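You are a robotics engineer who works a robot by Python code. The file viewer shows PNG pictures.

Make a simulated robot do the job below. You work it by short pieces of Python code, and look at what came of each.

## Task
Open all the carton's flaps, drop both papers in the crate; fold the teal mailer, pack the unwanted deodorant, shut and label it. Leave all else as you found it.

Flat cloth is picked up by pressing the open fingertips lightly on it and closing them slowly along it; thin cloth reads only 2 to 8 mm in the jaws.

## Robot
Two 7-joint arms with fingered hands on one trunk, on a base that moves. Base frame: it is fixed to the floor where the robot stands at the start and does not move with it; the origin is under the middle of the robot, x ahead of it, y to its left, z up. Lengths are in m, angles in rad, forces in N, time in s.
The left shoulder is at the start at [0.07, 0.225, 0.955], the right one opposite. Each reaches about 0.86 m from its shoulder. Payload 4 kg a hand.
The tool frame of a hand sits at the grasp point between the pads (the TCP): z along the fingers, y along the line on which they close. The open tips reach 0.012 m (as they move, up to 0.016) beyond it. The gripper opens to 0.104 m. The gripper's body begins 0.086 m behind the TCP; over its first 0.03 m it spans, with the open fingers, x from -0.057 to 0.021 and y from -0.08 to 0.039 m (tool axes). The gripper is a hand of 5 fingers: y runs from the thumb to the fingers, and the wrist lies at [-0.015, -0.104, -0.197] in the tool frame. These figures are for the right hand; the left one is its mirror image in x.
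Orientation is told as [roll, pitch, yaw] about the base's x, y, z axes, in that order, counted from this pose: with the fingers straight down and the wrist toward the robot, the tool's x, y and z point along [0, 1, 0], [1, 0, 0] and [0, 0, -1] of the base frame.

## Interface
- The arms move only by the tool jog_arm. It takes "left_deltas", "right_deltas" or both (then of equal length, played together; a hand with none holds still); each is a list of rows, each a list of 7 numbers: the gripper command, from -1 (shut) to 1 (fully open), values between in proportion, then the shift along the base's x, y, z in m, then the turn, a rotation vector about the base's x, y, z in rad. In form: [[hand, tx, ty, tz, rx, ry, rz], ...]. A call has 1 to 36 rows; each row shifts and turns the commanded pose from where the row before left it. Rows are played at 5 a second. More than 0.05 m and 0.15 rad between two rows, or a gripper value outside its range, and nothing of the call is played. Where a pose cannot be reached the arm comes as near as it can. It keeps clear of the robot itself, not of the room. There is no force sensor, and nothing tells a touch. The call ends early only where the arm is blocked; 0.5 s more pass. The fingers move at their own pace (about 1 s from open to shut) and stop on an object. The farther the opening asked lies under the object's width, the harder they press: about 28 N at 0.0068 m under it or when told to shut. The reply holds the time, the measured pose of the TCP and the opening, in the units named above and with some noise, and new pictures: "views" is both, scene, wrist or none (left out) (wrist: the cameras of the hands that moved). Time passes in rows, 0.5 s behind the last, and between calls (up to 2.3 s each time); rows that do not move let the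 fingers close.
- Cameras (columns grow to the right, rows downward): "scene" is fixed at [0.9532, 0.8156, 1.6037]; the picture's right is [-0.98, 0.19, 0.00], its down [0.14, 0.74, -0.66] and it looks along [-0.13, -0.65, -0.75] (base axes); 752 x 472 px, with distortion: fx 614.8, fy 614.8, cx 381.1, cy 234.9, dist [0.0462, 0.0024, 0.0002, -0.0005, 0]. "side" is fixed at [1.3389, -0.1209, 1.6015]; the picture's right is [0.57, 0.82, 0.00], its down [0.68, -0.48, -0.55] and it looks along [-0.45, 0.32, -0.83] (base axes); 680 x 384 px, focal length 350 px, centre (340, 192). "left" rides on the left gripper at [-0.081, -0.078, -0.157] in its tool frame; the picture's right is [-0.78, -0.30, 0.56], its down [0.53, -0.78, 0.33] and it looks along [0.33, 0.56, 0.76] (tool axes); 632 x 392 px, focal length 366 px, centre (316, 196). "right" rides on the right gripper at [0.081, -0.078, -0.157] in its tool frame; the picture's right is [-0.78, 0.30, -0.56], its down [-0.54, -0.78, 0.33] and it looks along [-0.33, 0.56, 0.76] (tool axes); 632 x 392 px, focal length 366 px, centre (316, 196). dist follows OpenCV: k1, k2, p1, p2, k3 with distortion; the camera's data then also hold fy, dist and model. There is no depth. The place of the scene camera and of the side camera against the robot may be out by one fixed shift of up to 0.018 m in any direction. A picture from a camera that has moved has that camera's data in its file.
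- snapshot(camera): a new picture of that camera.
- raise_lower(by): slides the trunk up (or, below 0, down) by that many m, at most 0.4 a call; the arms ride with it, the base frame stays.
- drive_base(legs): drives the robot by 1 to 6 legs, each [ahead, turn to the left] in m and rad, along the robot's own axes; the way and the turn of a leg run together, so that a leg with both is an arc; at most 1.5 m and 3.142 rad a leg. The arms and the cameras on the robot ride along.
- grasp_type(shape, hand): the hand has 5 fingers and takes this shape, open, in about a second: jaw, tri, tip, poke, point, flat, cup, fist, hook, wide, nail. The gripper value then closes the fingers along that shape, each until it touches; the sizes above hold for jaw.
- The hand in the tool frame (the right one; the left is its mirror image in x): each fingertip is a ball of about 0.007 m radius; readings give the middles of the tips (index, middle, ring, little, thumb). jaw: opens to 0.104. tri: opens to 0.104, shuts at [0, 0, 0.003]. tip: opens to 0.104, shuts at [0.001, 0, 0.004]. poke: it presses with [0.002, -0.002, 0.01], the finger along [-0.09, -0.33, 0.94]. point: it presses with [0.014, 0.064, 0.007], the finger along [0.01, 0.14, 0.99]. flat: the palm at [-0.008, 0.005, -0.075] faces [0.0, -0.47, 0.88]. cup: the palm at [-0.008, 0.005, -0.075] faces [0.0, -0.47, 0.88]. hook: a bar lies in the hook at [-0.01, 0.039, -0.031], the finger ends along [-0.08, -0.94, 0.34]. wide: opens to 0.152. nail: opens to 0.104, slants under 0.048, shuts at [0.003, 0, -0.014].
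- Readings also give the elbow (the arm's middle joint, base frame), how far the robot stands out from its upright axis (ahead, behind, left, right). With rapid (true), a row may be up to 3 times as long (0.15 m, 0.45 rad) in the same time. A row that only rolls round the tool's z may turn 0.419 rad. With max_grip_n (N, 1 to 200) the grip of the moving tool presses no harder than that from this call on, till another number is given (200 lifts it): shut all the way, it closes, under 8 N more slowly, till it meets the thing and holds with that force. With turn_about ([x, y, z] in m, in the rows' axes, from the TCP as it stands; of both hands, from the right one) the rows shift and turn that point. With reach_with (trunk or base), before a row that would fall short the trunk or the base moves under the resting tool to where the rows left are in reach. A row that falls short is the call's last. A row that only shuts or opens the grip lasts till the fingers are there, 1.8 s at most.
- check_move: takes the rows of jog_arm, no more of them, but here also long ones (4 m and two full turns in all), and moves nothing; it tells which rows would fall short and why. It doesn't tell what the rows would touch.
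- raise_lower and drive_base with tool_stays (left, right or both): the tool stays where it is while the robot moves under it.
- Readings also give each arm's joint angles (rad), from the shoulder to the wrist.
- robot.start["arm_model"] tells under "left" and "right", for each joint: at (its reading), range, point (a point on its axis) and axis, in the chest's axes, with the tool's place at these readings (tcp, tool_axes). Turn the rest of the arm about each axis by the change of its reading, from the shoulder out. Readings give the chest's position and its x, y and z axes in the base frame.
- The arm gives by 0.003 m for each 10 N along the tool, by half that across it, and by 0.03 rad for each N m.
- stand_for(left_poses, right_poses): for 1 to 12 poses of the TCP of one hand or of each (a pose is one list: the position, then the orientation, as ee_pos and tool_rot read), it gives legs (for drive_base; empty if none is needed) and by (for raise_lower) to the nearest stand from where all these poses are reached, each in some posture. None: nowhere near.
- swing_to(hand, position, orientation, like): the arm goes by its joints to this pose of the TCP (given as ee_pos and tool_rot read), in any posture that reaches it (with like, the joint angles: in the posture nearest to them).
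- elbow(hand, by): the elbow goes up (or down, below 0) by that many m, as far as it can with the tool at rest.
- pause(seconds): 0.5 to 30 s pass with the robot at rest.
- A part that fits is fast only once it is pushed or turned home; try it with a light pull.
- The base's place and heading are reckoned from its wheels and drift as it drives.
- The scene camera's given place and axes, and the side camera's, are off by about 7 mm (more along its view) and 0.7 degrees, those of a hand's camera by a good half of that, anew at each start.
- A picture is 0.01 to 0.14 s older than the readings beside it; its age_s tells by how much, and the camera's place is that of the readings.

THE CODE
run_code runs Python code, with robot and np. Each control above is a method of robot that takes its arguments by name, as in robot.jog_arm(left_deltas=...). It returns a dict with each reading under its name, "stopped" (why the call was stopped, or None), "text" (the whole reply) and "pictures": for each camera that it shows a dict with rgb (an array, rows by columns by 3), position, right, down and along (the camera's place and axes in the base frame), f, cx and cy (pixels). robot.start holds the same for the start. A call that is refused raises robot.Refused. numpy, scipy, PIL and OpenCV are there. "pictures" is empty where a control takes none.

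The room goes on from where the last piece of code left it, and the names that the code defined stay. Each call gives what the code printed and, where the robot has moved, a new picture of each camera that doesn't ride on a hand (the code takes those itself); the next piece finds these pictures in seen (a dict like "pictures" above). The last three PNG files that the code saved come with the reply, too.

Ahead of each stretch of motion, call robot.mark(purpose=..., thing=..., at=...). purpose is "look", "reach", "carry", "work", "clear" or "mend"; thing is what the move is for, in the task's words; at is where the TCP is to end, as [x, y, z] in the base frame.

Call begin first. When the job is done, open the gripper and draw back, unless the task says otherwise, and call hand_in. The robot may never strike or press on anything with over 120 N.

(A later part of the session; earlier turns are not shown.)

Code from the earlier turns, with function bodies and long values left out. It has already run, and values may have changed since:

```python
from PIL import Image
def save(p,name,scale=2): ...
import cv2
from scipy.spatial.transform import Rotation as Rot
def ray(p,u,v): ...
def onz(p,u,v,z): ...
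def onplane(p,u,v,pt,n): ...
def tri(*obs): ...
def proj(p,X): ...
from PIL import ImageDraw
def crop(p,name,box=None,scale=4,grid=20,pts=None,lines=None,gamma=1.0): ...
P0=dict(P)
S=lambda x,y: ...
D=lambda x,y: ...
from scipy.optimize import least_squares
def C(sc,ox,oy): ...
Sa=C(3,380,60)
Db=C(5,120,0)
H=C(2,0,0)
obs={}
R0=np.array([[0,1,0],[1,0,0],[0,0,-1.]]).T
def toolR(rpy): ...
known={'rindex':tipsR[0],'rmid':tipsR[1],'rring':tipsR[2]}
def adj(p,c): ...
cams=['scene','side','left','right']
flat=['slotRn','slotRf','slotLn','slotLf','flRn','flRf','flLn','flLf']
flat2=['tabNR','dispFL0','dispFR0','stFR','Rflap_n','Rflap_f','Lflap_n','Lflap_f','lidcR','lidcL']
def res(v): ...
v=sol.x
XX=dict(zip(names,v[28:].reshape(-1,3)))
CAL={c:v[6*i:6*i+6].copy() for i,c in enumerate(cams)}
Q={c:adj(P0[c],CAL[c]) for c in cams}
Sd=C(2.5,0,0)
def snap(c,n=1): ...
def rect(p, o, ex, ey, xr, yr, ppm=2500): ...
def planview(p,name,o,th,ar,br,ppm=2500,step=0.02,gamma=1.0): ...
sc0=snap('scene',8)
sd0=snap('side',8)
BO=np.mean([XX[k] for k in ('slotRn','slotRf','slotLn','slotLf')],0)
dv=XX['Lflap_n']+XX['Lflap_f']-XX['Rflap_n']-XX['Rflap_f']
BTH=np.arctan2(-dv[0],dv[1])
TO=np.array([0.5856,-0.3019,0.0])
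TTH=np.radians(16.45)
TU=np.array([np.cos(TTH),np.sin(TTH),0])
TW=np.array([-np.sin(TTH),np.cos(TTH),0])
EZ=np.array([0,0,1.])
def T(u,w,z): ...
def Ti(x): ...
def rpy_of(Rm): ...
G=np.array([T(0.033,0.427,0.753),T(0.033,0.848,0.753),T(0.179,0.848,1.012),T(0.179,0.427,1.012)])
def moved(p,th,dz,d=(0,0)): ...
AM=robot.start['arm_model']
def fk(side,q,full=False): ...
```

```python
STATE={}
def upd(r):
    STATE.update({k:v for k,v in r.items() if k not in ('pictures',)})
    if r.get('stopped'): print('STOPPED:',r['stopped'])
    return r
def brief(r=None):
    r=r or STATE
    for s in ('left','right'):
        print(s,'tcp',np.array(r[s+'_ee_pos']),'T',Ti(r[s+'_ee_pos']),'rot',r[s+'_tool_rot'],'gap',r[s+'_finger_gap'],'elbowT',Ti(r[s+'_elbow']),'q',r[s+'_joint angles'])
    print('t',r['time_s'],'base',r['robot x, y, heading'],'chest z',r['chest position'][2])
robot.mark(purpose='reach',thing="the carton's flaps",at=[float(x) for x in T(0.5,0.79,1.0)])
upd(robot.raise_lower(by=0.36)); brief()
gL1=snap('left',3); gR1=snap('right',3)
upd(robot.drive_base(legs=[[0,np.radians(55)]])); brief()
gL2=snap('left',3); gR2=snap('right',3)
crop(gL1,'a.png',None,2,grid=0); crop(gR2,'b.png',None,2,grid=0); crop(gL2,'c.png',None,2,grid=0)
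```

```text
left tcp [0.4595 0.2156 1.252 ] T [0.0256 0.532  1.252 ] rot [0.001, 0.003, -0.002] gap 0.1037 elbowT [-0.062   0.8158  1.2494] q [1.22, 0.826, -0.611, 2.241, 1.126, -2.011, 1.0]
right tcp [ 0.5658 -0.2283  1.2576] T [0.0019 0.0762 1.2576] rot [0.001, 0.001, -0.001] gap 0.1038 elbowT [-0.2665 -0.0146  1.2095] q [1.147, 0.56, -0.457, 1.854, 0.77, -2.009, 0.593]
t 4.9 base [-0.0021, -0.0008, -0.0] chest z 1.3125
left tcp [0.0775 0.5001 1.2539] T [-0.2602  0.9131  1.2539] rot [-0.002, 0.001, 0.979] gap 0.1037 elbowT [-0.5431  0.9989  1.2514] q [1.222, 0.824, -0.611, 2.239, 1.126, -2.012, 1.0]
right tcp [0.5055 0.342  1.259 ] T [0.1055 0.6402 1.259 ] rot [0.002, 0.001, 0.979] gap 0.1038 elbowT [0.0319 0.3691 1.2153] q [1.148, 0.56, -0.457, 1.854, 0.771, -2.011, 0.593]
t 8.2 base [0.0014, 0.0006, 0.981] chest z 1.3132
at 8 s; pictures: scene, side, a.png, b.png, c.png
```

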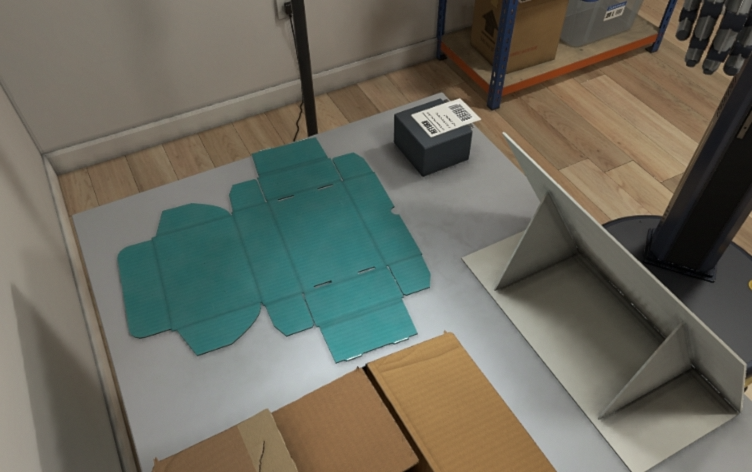

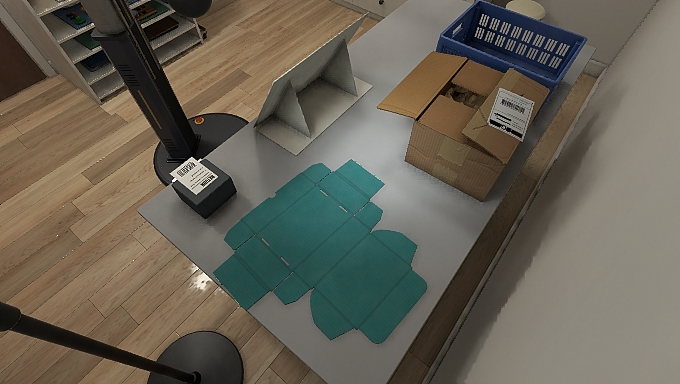

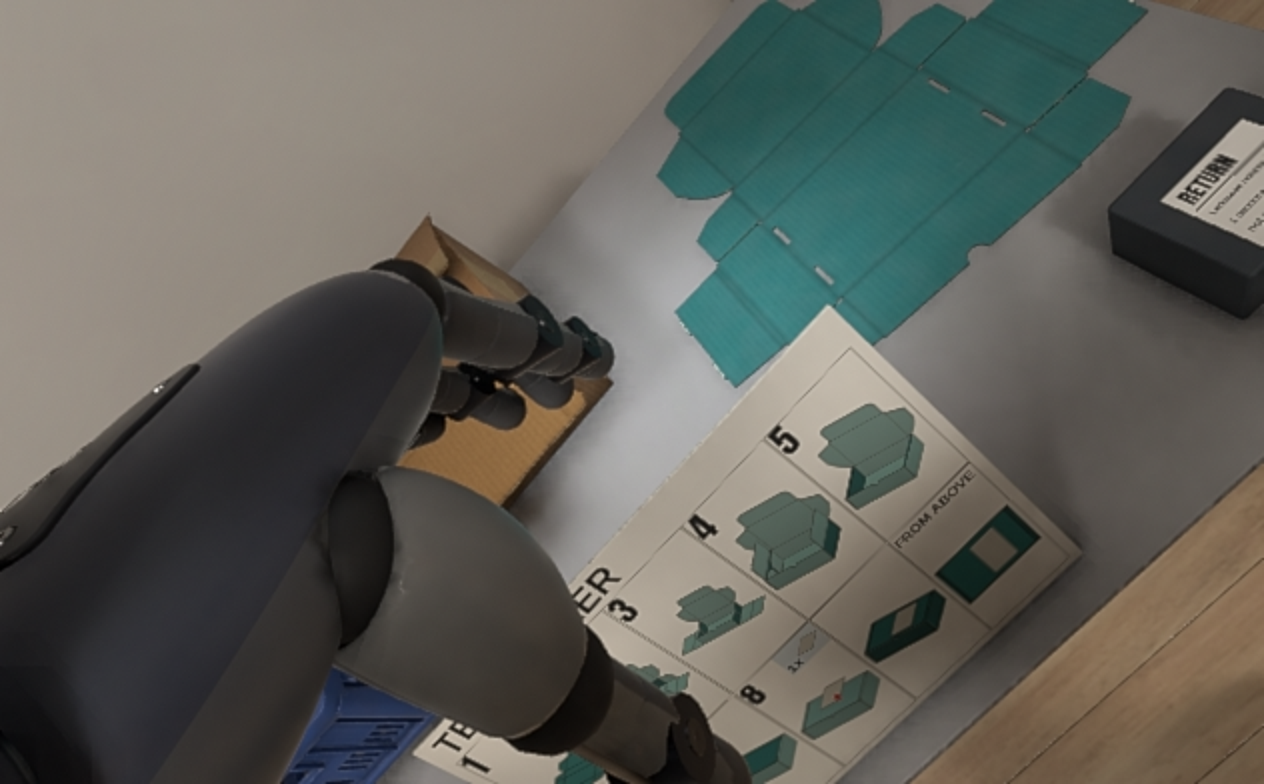

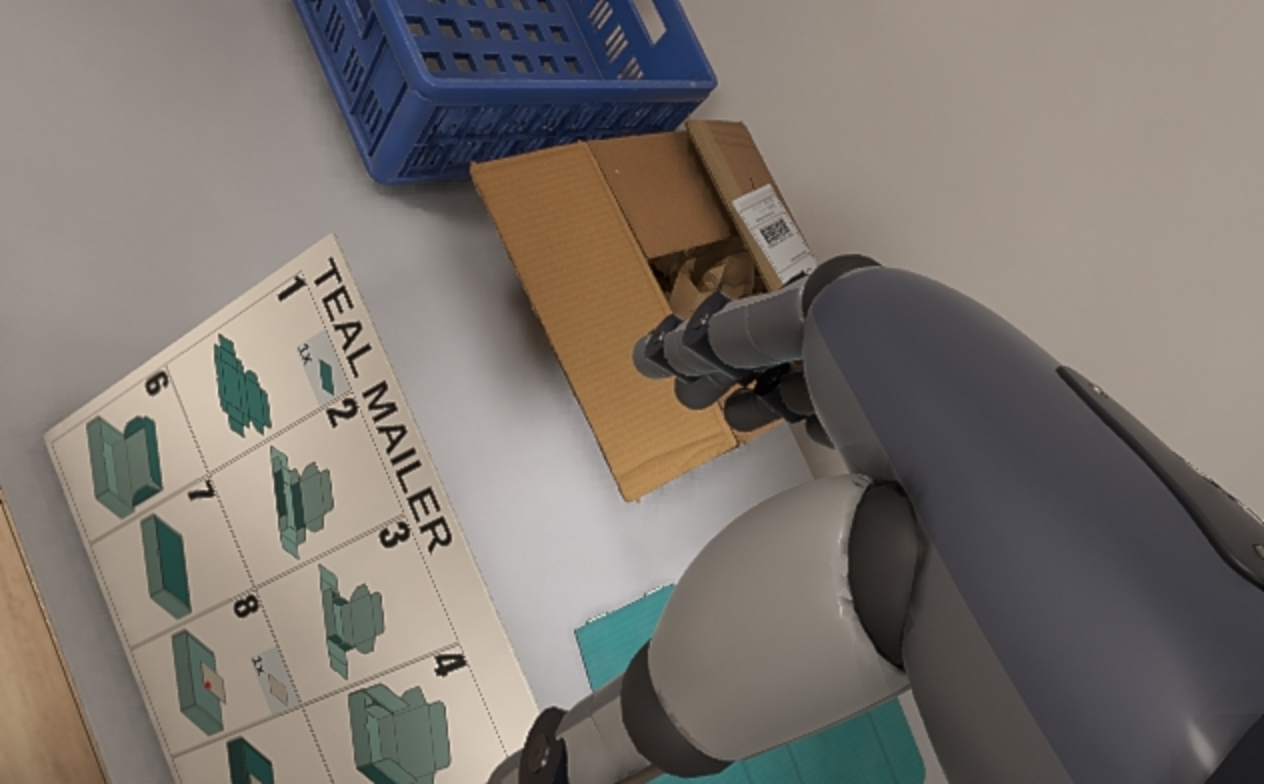

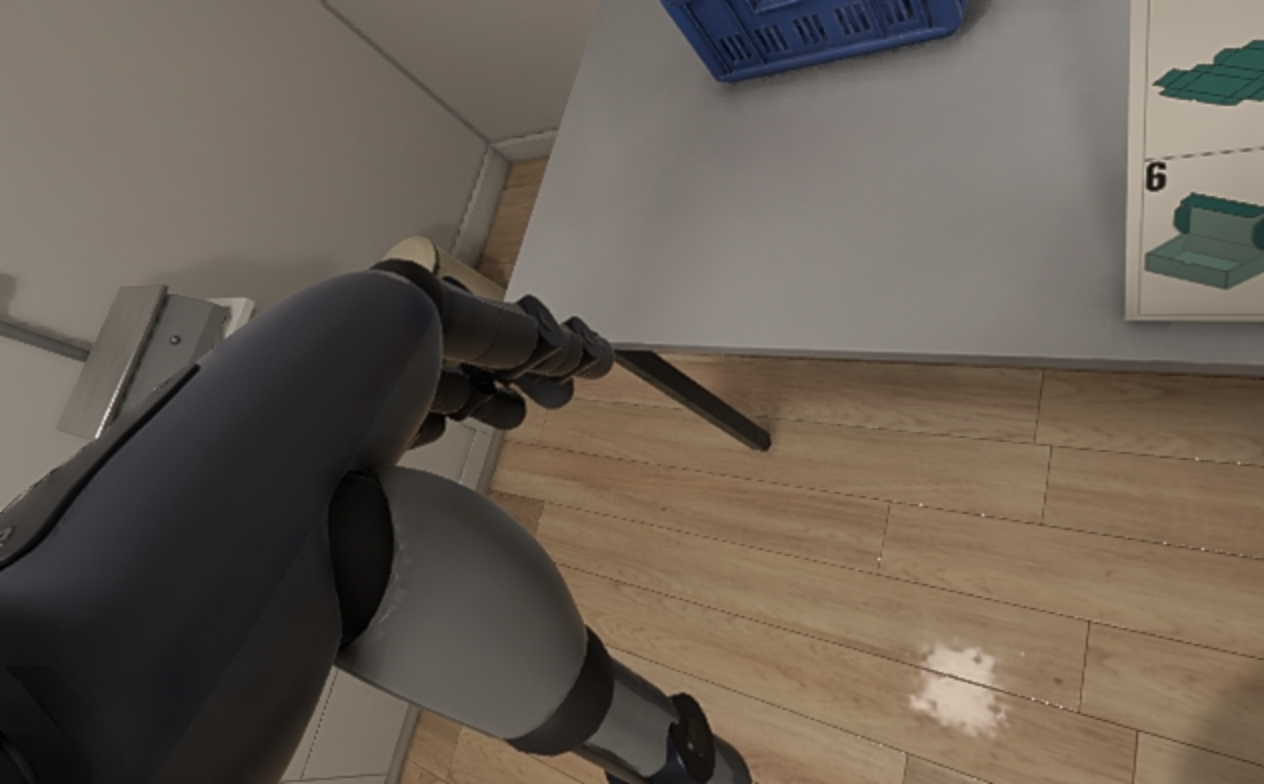

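```python
def homog(p,src,name,W=1680,Hh=1188):
    Hm=cv2.getPerspectiveTransform(np.float32(src),np.float32([[0,0],[W,0],[W,Hh],[0,Hh]]))
    a=cv2.warpPerspective(p['rgb'],Hm,(W,Hh),flags=cv2.INTER_CUBIC); Image.fromarray(a).save(name)
ev=(G[0]-G[3]); ev/=np.linalg.norm(ev)
for p,n in ((gR2,'a.png'),(gL1,'b.png'),(Q['left'],'c.png')):
    a=rect(p,G[2],-TW,ev,(-0.01,0.43),(-0.01,0.31),3600); Image.fromarray(a).save(n)
```

```text
at 8 s; pictures: a.png, b.png, c.png
```

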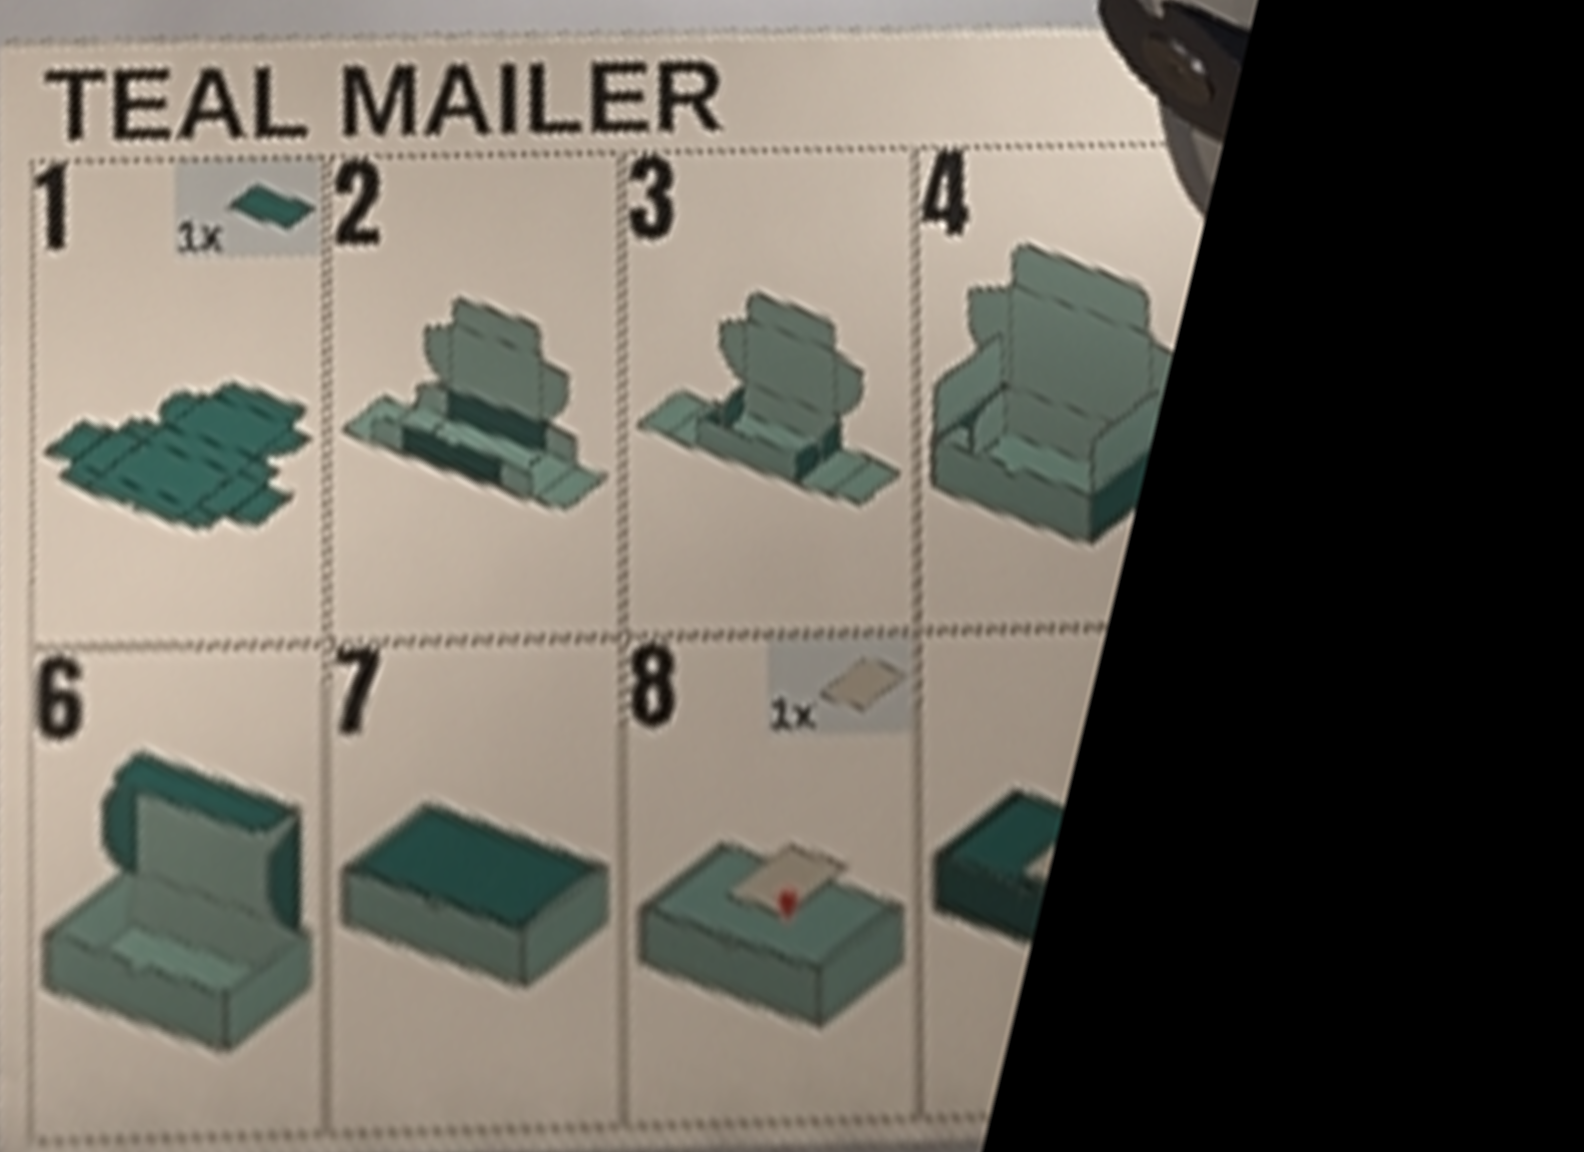

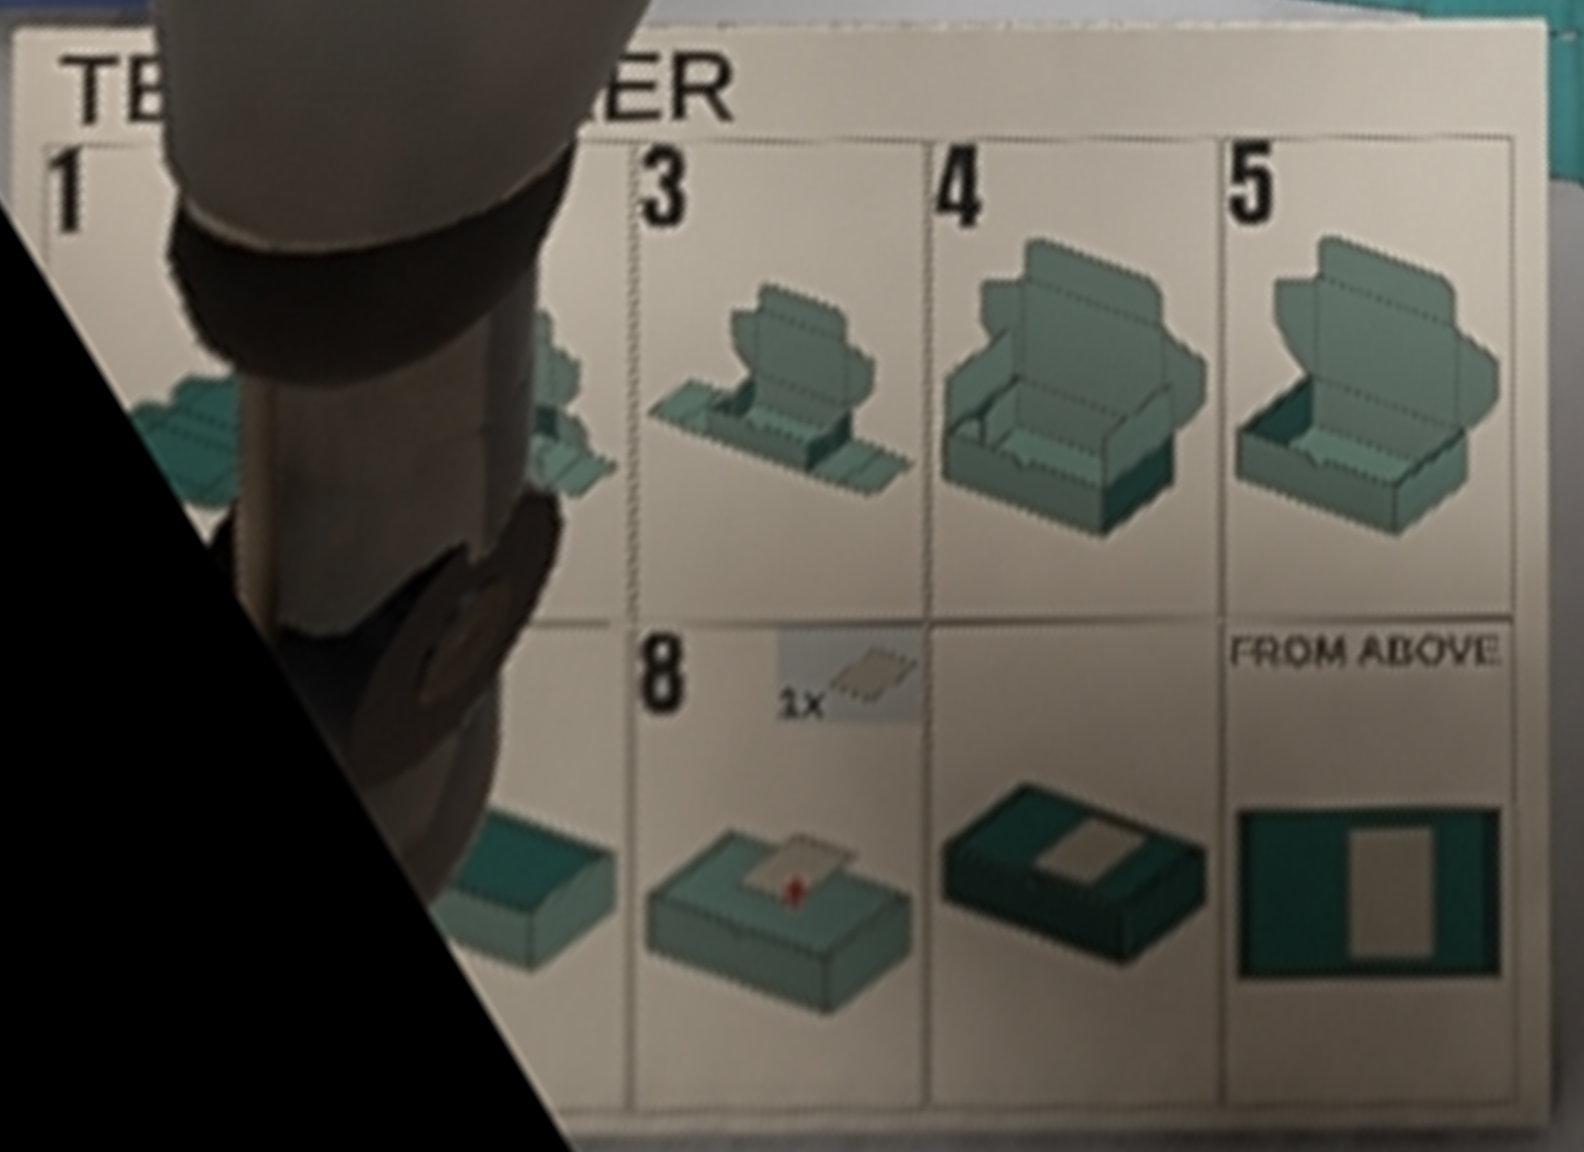

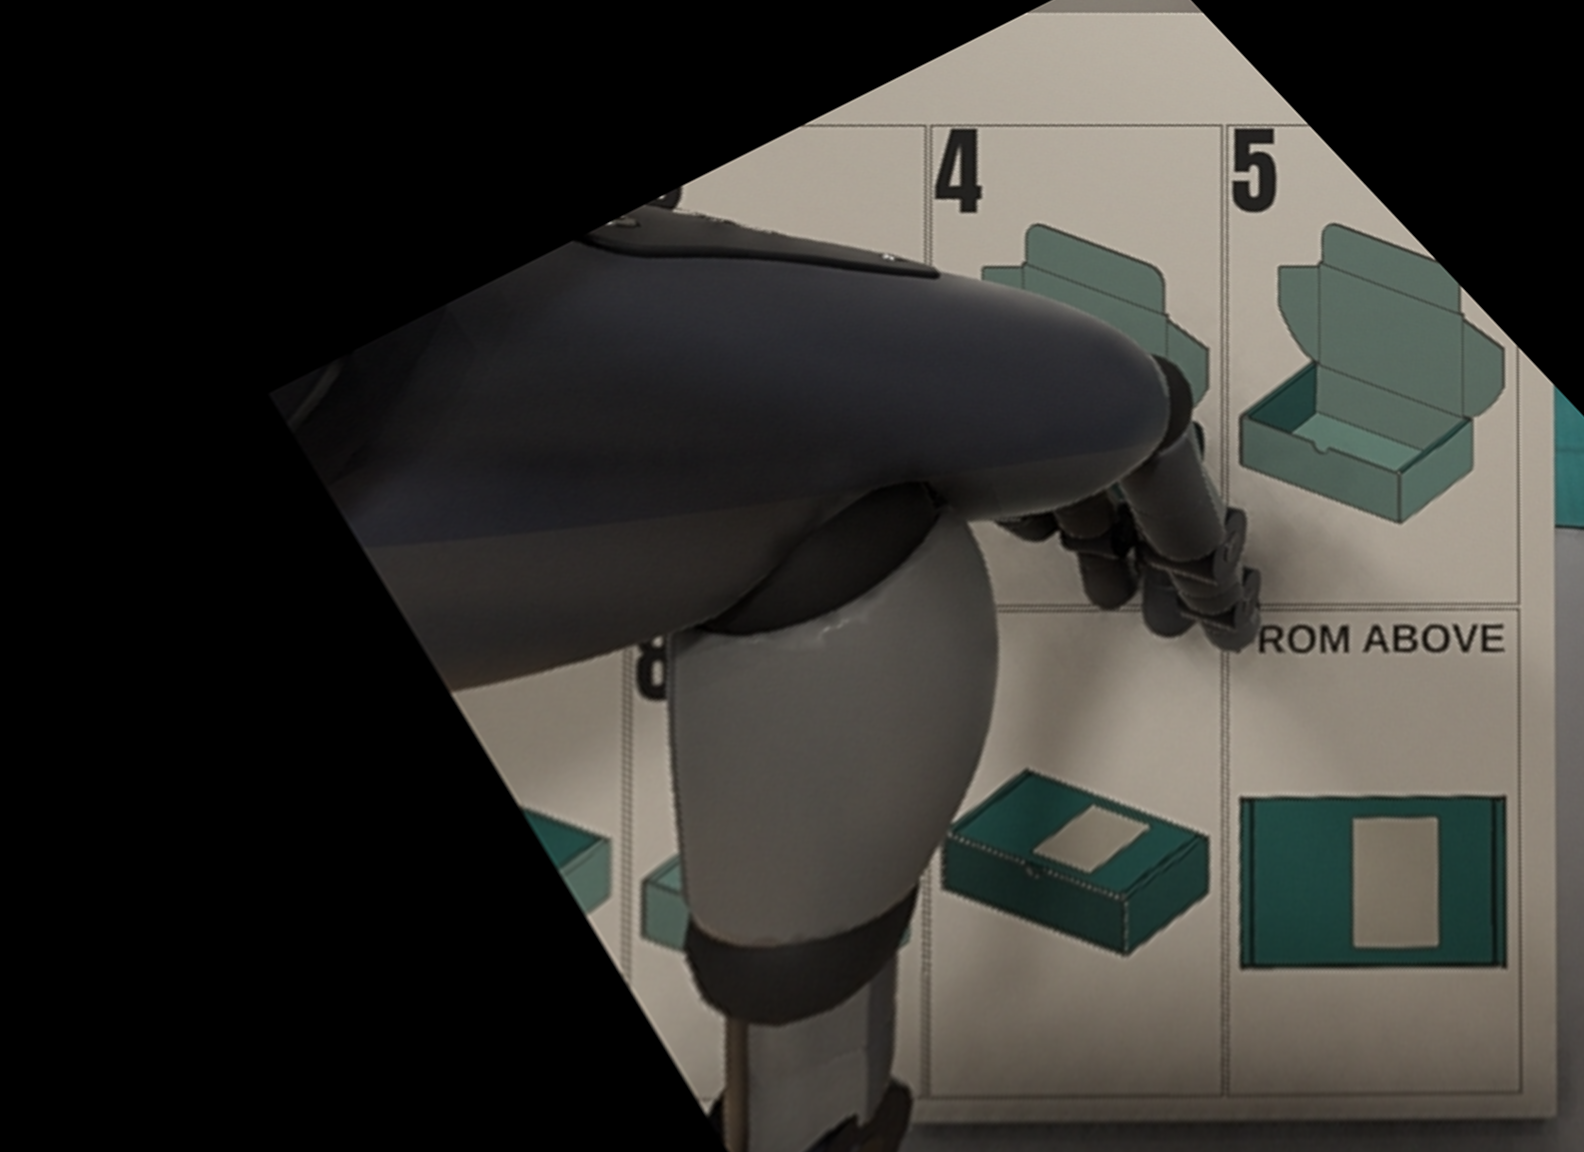

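```python
bx,by,bh=STATE['robot x, y, heading']
tg=T(-0.07,0.42,0); hend=TTH-np.radians(12)
ch=np.arctan2(tg[1]-by,tg[0]-bx); dist=np.hypot(tg[0]-bx,tg[1]-by)
turn=2*(hend-ch); h0=ch-turn/2; L=dist*(turn/2)/np.sin(turn/2)
legs=[[0,float(h0-bh)],[float(L),float(turn)]]; print(legs)
robot.mark(purpose='reach',thing="the carton's flaps",at=[float(x) for x in T(0.42,0.55,1.25)])
r=upd(robot.drive_base(legs=legs)); brief(); print(r['text'][-600:])
gL3=snap('left',3); gR3=snap('right',3)
crop(gL3,'a.png',None,2); crop(gR3,'b.png',None,2)
```

```text
[[0, -0.6597253110500825], [0.4071904358559578, -0.2436075372361699]]
left tcp [0.8472 0.323  1.2538] T [0.4279 0.5252 1.2538] rot [-0.001, 0.001, 0.065] gap 0.1037 elbowT [0.3218 0.8006 1.2481] q [1.223, 0.822, -0.613, 2.241, 1.126, -2.012, 1.002]
right tcp [ 0.9848 -0.11    1.2582] T [0.4372 0.071  1.2582] rot [0.0, 0.001, 0.068] gap 0.1038 elbowT [ 0.1729 -0.0382  1.2145] q [1.148, 0.56, -0.456, 1.855, 0.771, -2.011, 0.593]
t 12.9 base [0.4076, 0.0799, 0.068] chest z 1.3129

right_tool_rot: [0.0, 0.001, 0.068]
right_finger_gap: 0.1038
right_shape: jaw
right_fingertips: [[0.0055, 0.0582, 0.0035], [-0.0114, 0.0592, 0.0041], [-0.0273, 0.0585, 0.0003], [-0.0428, 0.0573, -0.0188], [0.0, -0.0592, 0.0026]]
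right_joint angles: [1.148, 0.56, -0.456, 1.855, 0.771, -2.011, 0.593]
right_elbow: [0.7622, -0.2896, 1.2145]
trunk travel left (down, up): [-0.809, 0.131]
robot x, y, heading: [0.4076, 0.0799, 0.068]
stands out: [0.643, 0.27, 0.537, 0.471]
chest position: [0.405, 0.081, 1.3129]
chest axes: [[0.9978, 0.0669, -0.0011], [-0.0669, 0.9978, -0.0002], [0.0011, 0.0002, 1.0]]
at 13 s; pictures: scene, side, a.png, b.png
```

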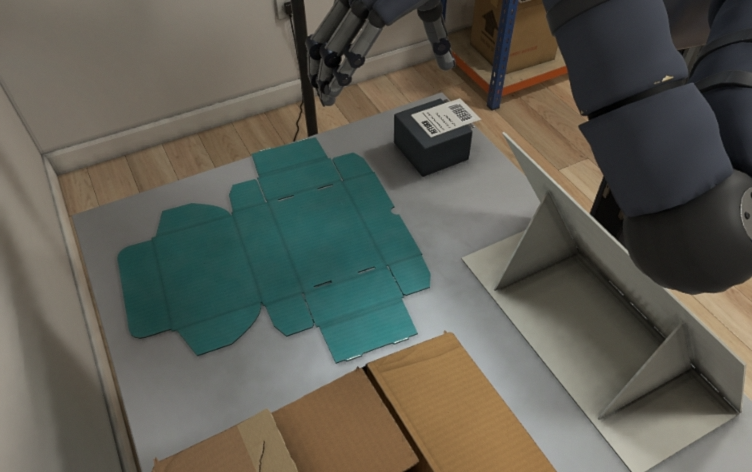

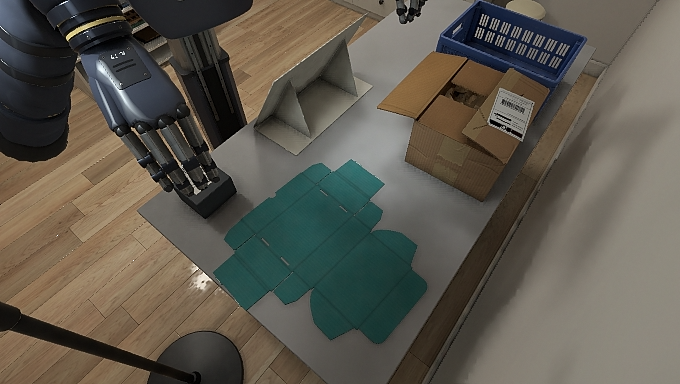

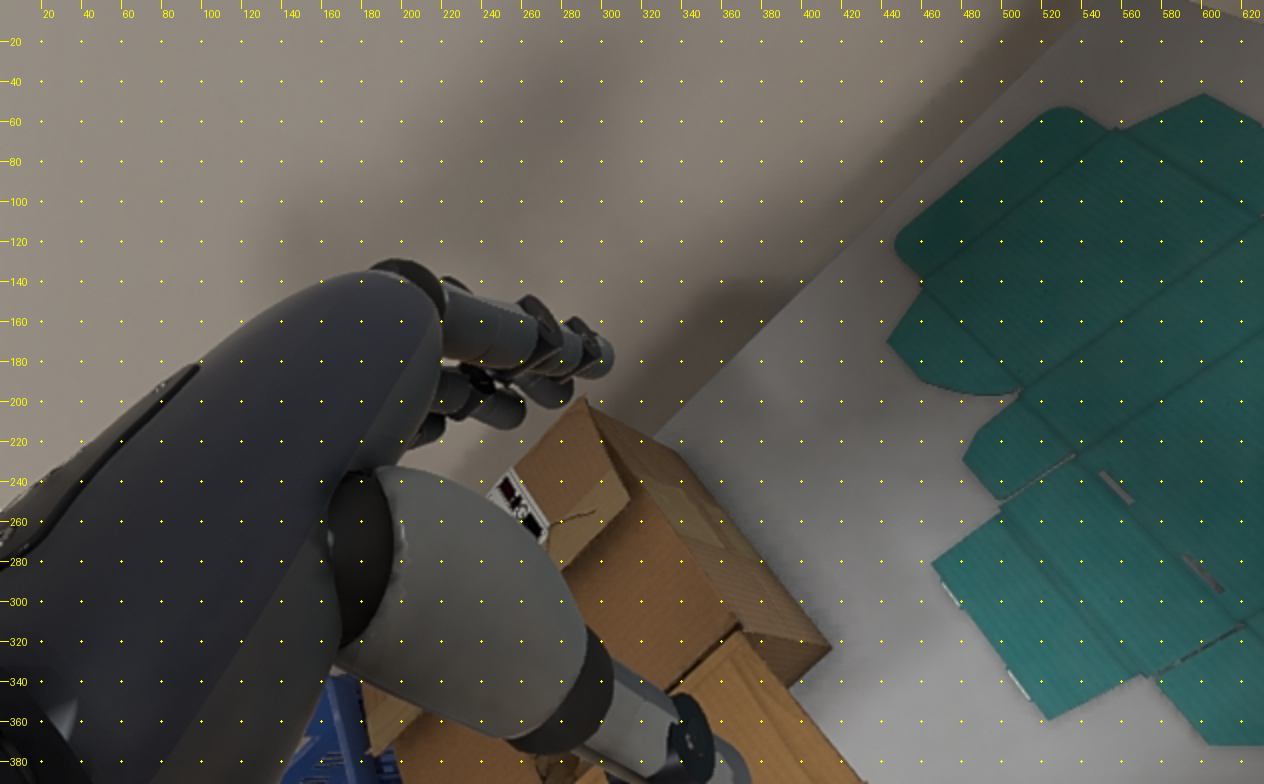

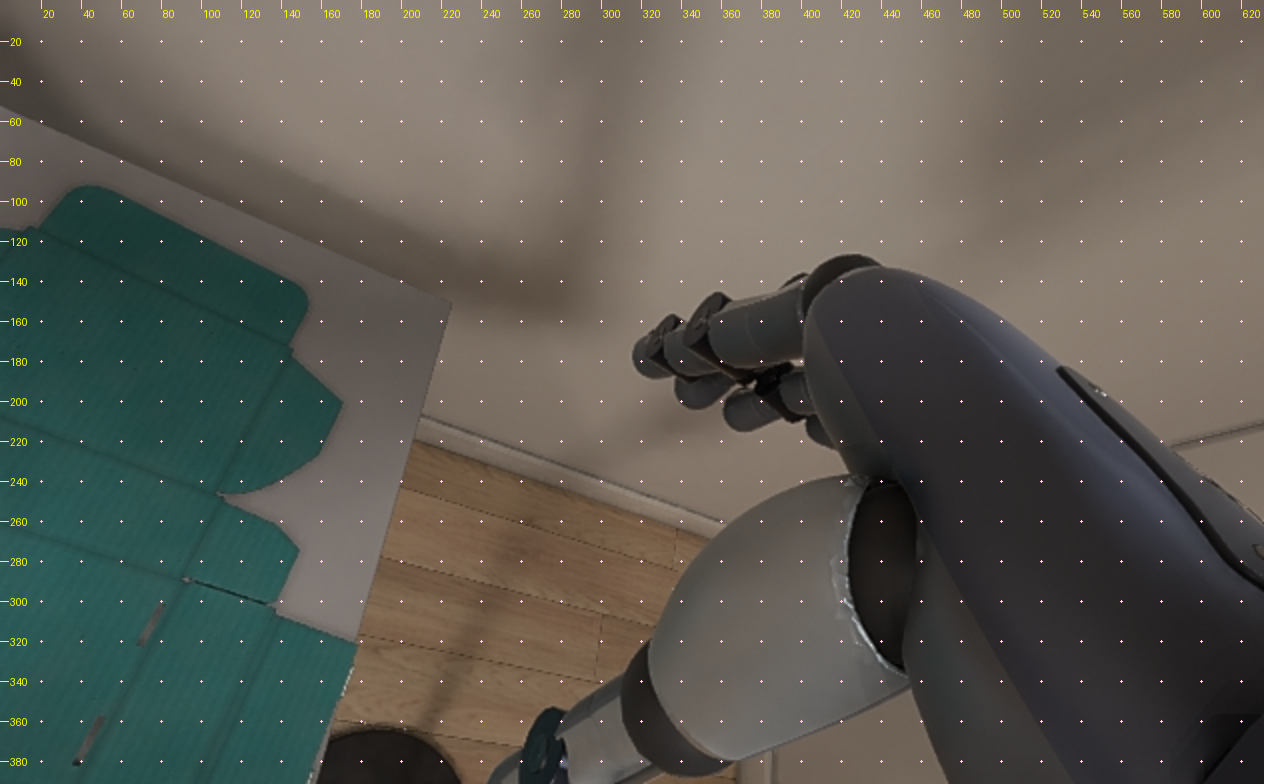

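```python
sc3=snap('scene',3); sd3=snap('side',3)
def tips(side,st=None):
    st=st or STATE
    return np.array(st[side+'_ee_pos'])+np.array(st[side+'_fingertips'])@toolR(st[side+'_tool_rot']).T
ST3=dict(STATE)
crop(sc3,'a.png',(290,0,480,120),7,pts=tips('left'),gamma=0.55)
crop(sd3,'b.png',(120,100,260,220),9,pts=tips('right'),gamma=0.55)
crop(sd3,'c.png',(380,0,450,40),12,pts=tips('left'),gamma=0.55)
```

```text
at 13 s; pictures: a.png, b.png, c.png
```

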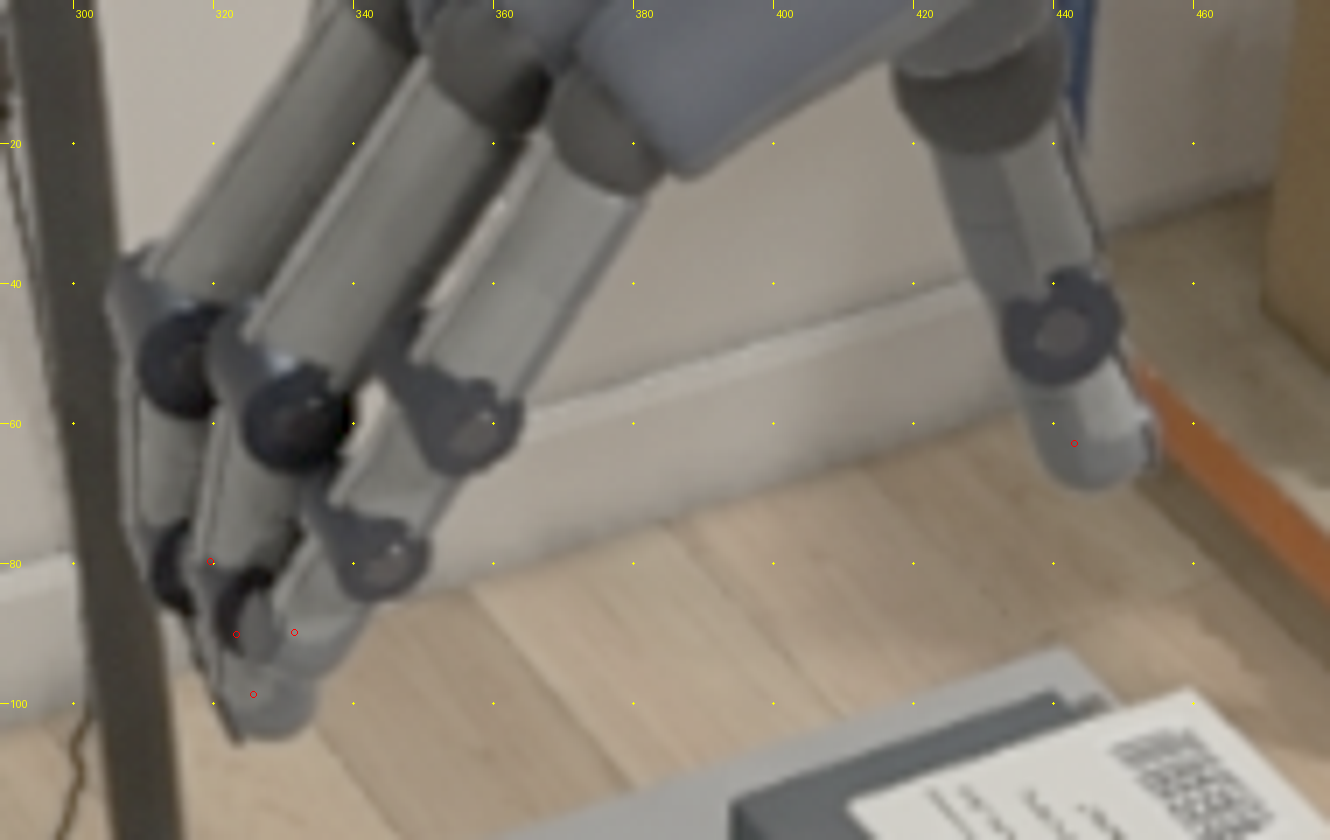

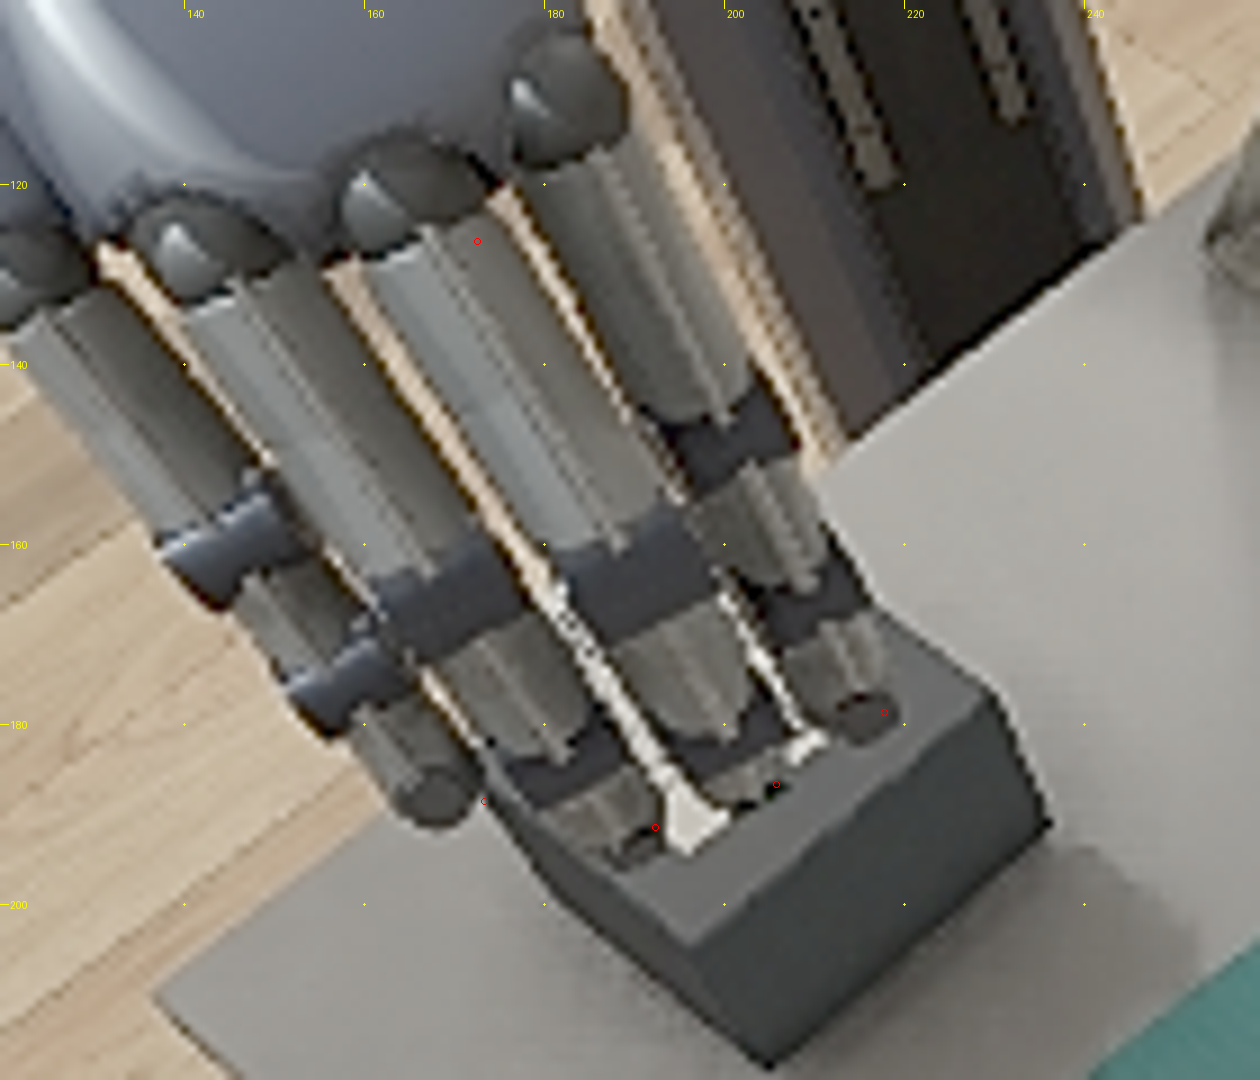

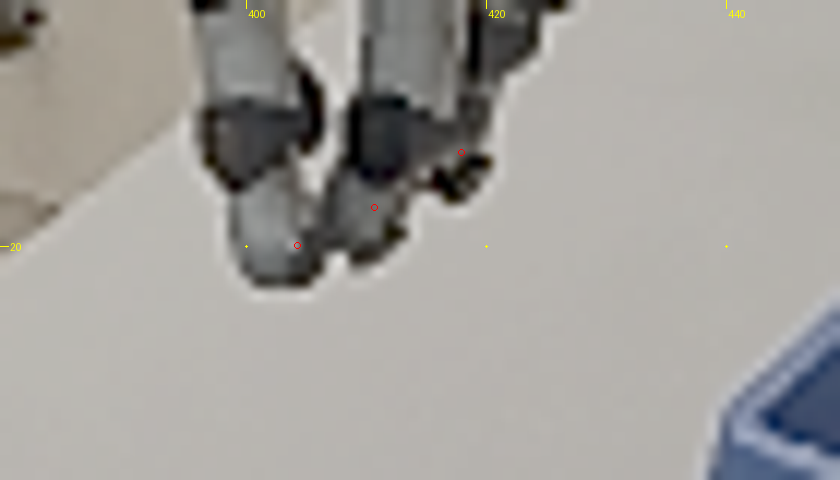

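```python
def rawp(p):
    q={k:v for k,v in p.items() if k!='raw'}
    if 'raw' in p: q.update(p['raw'])
    return q
# views: name -> (camera, picture, stand)
V={'scene':('scene',P0['scene'],None),'side':('side',P0['side'],None),'left':('left',P0['left'],0),'right':('right',P0['right'],0),
   'L1':('left',rawp(gL1),0),'L3':('left',rawp(gL3),1),'R3':('right',rawp(gR3),1)}
for k,xy in dict(slotRf=(939,86),slotRn=(993,118),slotLf=(782,236),slotLn=(824,275),Lflap_f=(677,313),Lflap_n=(736,387),lidearL=(657,176),bearL=(698,241),Rflap_n=(1147,13),stTR=(829,305),stNR=(1082,551),labTL=(1162,203),cNflapR=(611,383)).items(): obs[k].append(('L1',H(*xy)))
for k,xy in dict(slotLf=(1117,487),slotLn=(1203,573),Lflap_f=(932,564),Lflap_n=(1049,720),lidearL=(887,341),bearL=(962,460),lidearR=(1204,93),lidcR=(1115,127),lidcL=(921,289),cFflapR=(629,498)).items(): obs[k].append(('L3',H(*xy)))
for k,xy in dict(slotRf=(151,625),slotRn=(90,740),Rflap_f=(357,644),lidearR=(343,402),bearR=(299,550),lidcR=(294,350),lidcL=(29,226)).items(): obs[k].append(('R3',H(*xy)))
kst={k:0 for k in known}
tl,tr=tips('left',ST3),tips('right',ST3)
Sa3=C(7,290,0); Db3=C(9,120,100); Dc3=C(12,380,0)
for k,o,x in [('lth3',[('scene',Sa3(1090,442))],tl[4]),('lring3',[('scene',Sa3(270,694))],tl[2]),('lind3',[('side',Dc3(280,243)),('L3',H(592,357))],tl[0]),('lmid3',[('side',Dc3(362,220)),('L3',H(552,387))],tl[1]),('lring3b',[('L3',H(504,408))],tl[2]),('rlit3',[('side',Db3(432,785))],tr[3])]:
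    obs[k]=o; known[k]=x; kst[k]=1
names=list(obs)
def se2(d,c=np.array([0.4076,0.08,0])):
    Rz=Rot.from_euler('z',d[2]).as_matrix(); return Rz,c-Rz@c+np.array([d[0],d[1],0])
def xform(p,Rz,t):
    q=dict(p)
    for k in ('position','right','down','along'): q[k]=Rz@np.array(p[k])
    q['position']=q['position']+t; return q
def res2(v,show=False):
    cc=v[:24].reshape(4,6); sh=v[24:27]; zt=v[27]; dr=v[28:31]; X=v[31:].reshape(-1,3); r=[]
    Rz,t=se2(dr); Qv={}
    for n,(c,p,s) in V.items():
        q=adj(p,cc[cams.index(c)])
        if s is None: q['position']=q['position']+sh
        if s==1: q=xform(q,Rz,t)
        Qv[n]=q
    for k,x in zip(names,X):
        for c,uv in obs[k]: r+=list((proj(Qv[c],x)[0]-uv)/(1.2 if k in known else 0.6))
        if show: print(k,x,[(c,np.round(proj(Qv[c],x)[0]-uv,1).tolist()) for c,uv in obs[k]])
        if k in known: r+=list((x-(known[k] if kst[k]==0 else Rz@known[k]+t))/0.0012)
        if k in flat: r.append((x[2]-zt-0.002)/0.0005)
        if k in flat2: r.append((x[2]-zt-0.002)/0.002)
    for i in range(4):
        s=1 if i<2 else 0.55
        r+=list(cc[i,:3]/(s*np.array([0.004,0.004,0.008])))+list(cc[i,3:]/(s*0.008))
    r+=list(sh/0.008)+list(dr/0.02)
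    return Qv if show else np.array(r)
X0=np.array([known[k] if k in known else XX[k] for k in names])
sol=least_squares(res2,np.r_[v[:28],0,0,0,X0.ravel()],loss='soft_l1')
v2=sol.x; print(v2[:24].reshape(4,6),v2[24:31],sol.cost)
Qv=res2(v2,True)
```

```text
[[ 0.0001  0.0001  0.0221 -0.0062  0.0041  0.0093]
 [-0.0001 -0.0013 -0.0021  0.0043  0.0017  0.0029]
 [ 0.0031 -0.0017 -0.0009  0.0025  0.0016  0.0008]
 [ 0.0036 -0.0013  0.0067 -0.0025  0.0031 -0.0034]] [-0.0049 -0.0033 -0.0014  0.7502 -0.0035 -0.0027 -0.0044] 63.236290564308476
Rflap_n [ 0.8843 -0.2018  0.7516] [('scene', [0.1, -0.1]), ('side', [0.2, 0.1]), ('right', [-0.3, -0.1]), ('L1', [0.2, -0.4])]
Rflap_f [ 1.0178 -0.1758  0.7528] [('scene', [-0.2, 0.3]), ('side', [0.1, -0.2]), ('R3', [0.2, 0.3])]
Lflap_n [0.7889 0.3014 0.7517] [('scene', [-0.1, -0.1]), ('side', [0.1, -0.1]), ('L1', [-0.1, 0.2]), ('L3', [0.1, -0.1])]
Lflap_f [0.9228 0.3265 0.7509] [('scene', [0.4, 0.1]), ('side', [-0.1, 0.0]), ('L1', [-0.4, -0.5]), ('L3', [0.0, -0.1])]
slotRn [ 0.8859 -0.0528  0.7523] [('scene', [-0.1, 0.6]), ('side', [0.2, 0.2]), ('L1', [0.4, -0.0]), ('R3', [-0.0, 0.1])]
slotRf [ 0.9624 -0.0381  0.7523] [('scene', [-0.0, 0.4]), ('side', [-0.0, -0.0]), ('L1', [0.1, 0.0]), ('R3', [0.1, 0.1])]
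slotLn [0.8449 0.1621 0.7522] [('scene', [0.0, 0.2]), ('side', [0.1, 0.0]), ('L1', [0.2, -0.0]), ('L3', [0.0, -0.0])]
slotLf [0.9214 0.1763 0.7523] [('scene', [0.3, 0.3]), ('side', [0.2, 0.0]), ('L1', [0.5, -0.3]), ('L3', [-0.1, -0.1])]
lidearR [ 1.1884 -0.0499  0.7533] [('scene', [-0.1, -0.3]), ('side', [-0.1, 0.1]), ('L3', [-0.3, 0.2]), ('R3', [0.1, 0.2])]
lidearL [1.1278 0.2709 0.7532] [('scene', [-0.1, -0.3]), ('side', [0.2, 0.2]), ('L1', [0.2, -0.0]), ('L3', [-0.2, 0.6])]
flRn [ 0.849  -0.064   0.7521] [('scene', [-0.3, -0.2]), ('side', [0.0, -0.6])]
flRf [ 0.9991 -0.0356  0.7521] [('scene', [-0.1, -0.3]), ('side', [0.1, -0.2])]
flLn [0.8078 0.1595 0.7523] [('scene', [0.1, 0.2]), ('side', [-0.2, 0.2])]
flLf [0.9568 0.1881 0.7522] [('scene', [0.1, 0.1]), ('side', [-0.0, 0.2])]
lidcR [1.2054 0.0124 0.7518] [('scene', [-0.1, -0.4]), ('side', [-0.3, 0.5]), ('L3', [0.2, 0.4]), ('R3', [-0.4, -0.7])]
lidcL [1.1661 0.2175 0.752 ] [('scene', [0.7, 0.2]), ('side', [0.2, -0.4]), ('L3', [-0.3, -2.6]), ('R3', [0.2, 0.2])]
bearL [0.9915 0.2642 0.7525] [('scene', [-0.2, -0.1]), ('side', [0.2, -0.0]), ('L1', [-0.1, 0.2]), ('L3', [0.2, 0.1])]
bearR [ 1.0592 -0.0933  0.7524] [('scene', [-0.0, 0.1]), ('side', [-0.2, -0.1]), ('R3', [0.1, -0.1])]
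labTL [ 0.6742 -0.0703  0.8254] [('scene', [0.9, 0.2]), ('side', [-0.1, 0.3]), ('right', [0.1, -0.1]), ('L1', [-0.1, 0.0])]
labTR [ 0.6961 -0.1428  0.8261] [('scene', [-0.1, 0.5]), ('side', [-0.2, -0.5]), ('right', [0.1, 0.0])]
labBL [ 0.5654 -0.1031  0.8247] [('scene', [0.2, 0.3]), ('side', [-0.2, -0.2]), ('right', [0.1, -0.0])]
labBR [ 0.5873 -0.1757  0.8256] [('scene', [-0.1, -0.3]), ('side', [0.3, 0.2]), ('right', [-0.1, 0.0])]
tabNR [ 0.5859 -0.3031  0.7491] [('scene', [-0.6, -0.5]), ('side', [-0.3, -0.5]), ('right', [-0.2, -0.0])]
dispFL0 [ 0.6942 -0.0435  0.7522] [('scene', [-0.1, 0.1]), ('side', [-0.1, -0.1])]
dispFR0 [ 0.7271 -0.1539  0.7514] [('scene', [0.1, -0.4]), ('side', [0.4, 0.1])]
dispFR1 [ 0.7275 -0.155   0.822 ] [('scene', [0.3, -0.3]), ('side', [0.0, 0.8]), ('right', [-0.1, -0.1])]
stFR [0.6775 0.1694 0.7521] [('scene', [0.0, -0.0]), ('side', [0.1, 0.0])]
stTR [0.6385 0.1568 1.0147] [('scene', [-0.2, -0.0]), ('side', [-0.1, -0.1]), ('L1', [-0.0, 0.1])]
stTL [0.5156 0.5579 1.011 ] [('scene', [-0.1, 0.1]), ('side', [-0.2, -0.2])]
stGR [0.6431 0.2458 0.7532] [('scene', [0.2, -0.2]), ('side', [0.5, 0.4])]
stGL [0.5723 0.4877 0.753 ] [('scene', [0.1, -0.0]), ('side', [0.1, 0.1])]
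stNR [0.4951 0.1134 0.753 ] [('left', [-0.1, 0.1]), ('side', [-0.2, 0.0]), ('L1', [0.1, -0.1])]
cNR [0.8953 0.4363 0.9268] [('scene', [-0.2, 0.1]), ('side', [-0.4, -0.3])]
cNflapR [0.7741 0.3954 0.8975] [('scene', [-0.3, -0.2]), ('side', [-1.1, 1.1]), ('L1', [-9.5, 8.8])]
cFflapR [1.0099 0.48   0.9531] [('scene', [0.1, -0.1]), ('side', [0.8, 0.1]), ('L3', [0.1, 0.0])]
cFR [1.1317 0.5064 0.9332] [('scene', [-0.2, 0.1]), ('side', [-0.9, -0.2])]
cRminN [0.8577 0.5594 0.9255] [('scene', [0.1, -0.1]), ('side', [0.4, 0.2])]
rindex [ 0.6239 -0.2242  0.8955] [('side', [-0.3, -0.4]), ('scene', [0.1, 1.1]), ('right', [0.4, 0.0])]
rmid [ 0.6247 -0.2413  0.8946] [('side', [-0.2, -0.4]), ('right', [0.2, -0.2])]
rring [ 0.6248 -0.2573  0.8991] [('side', [-0.2, -0.4]), ('right', [-0.3, 0.2])]
lthumb [0.4002 0.2148 0.8918] [('scene', [-0.7, 0.7]), ('side', [0.7, -0.2])]
rthumb [ 0.5067 -0.23    0.8968] [('scene', [0.5, 0.4])]
rlit [ 0.623 -0.273  0.918] [('side', [0.5, -0.2])]
lth3 [0.7863 0.3151 1.2515] [('scene', [0.0, -0.2])]
lring3 [0.9031 0.3501 1.2536] [('scene', [-0.1, -0.3])]
lind3 [0.9039 0.3167 1.2508] [('side', [-0.1, -0.2]), ('L3', [0.1, -0.2])]
lmid3 [0.9029 0.3335 1.2503] [('side', [-0.2, -1.3]), ('L3', [0.2, -0.4])]
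lring3b [0.9031 0.3504 1.2541] [('L3', [0.4, -0.1])]
rlit3 [ 1.04   -0.1543  1.2773] [('side', [0.2, 0.5])]
at 13 s; pictures: none, as the robot has not moved
```

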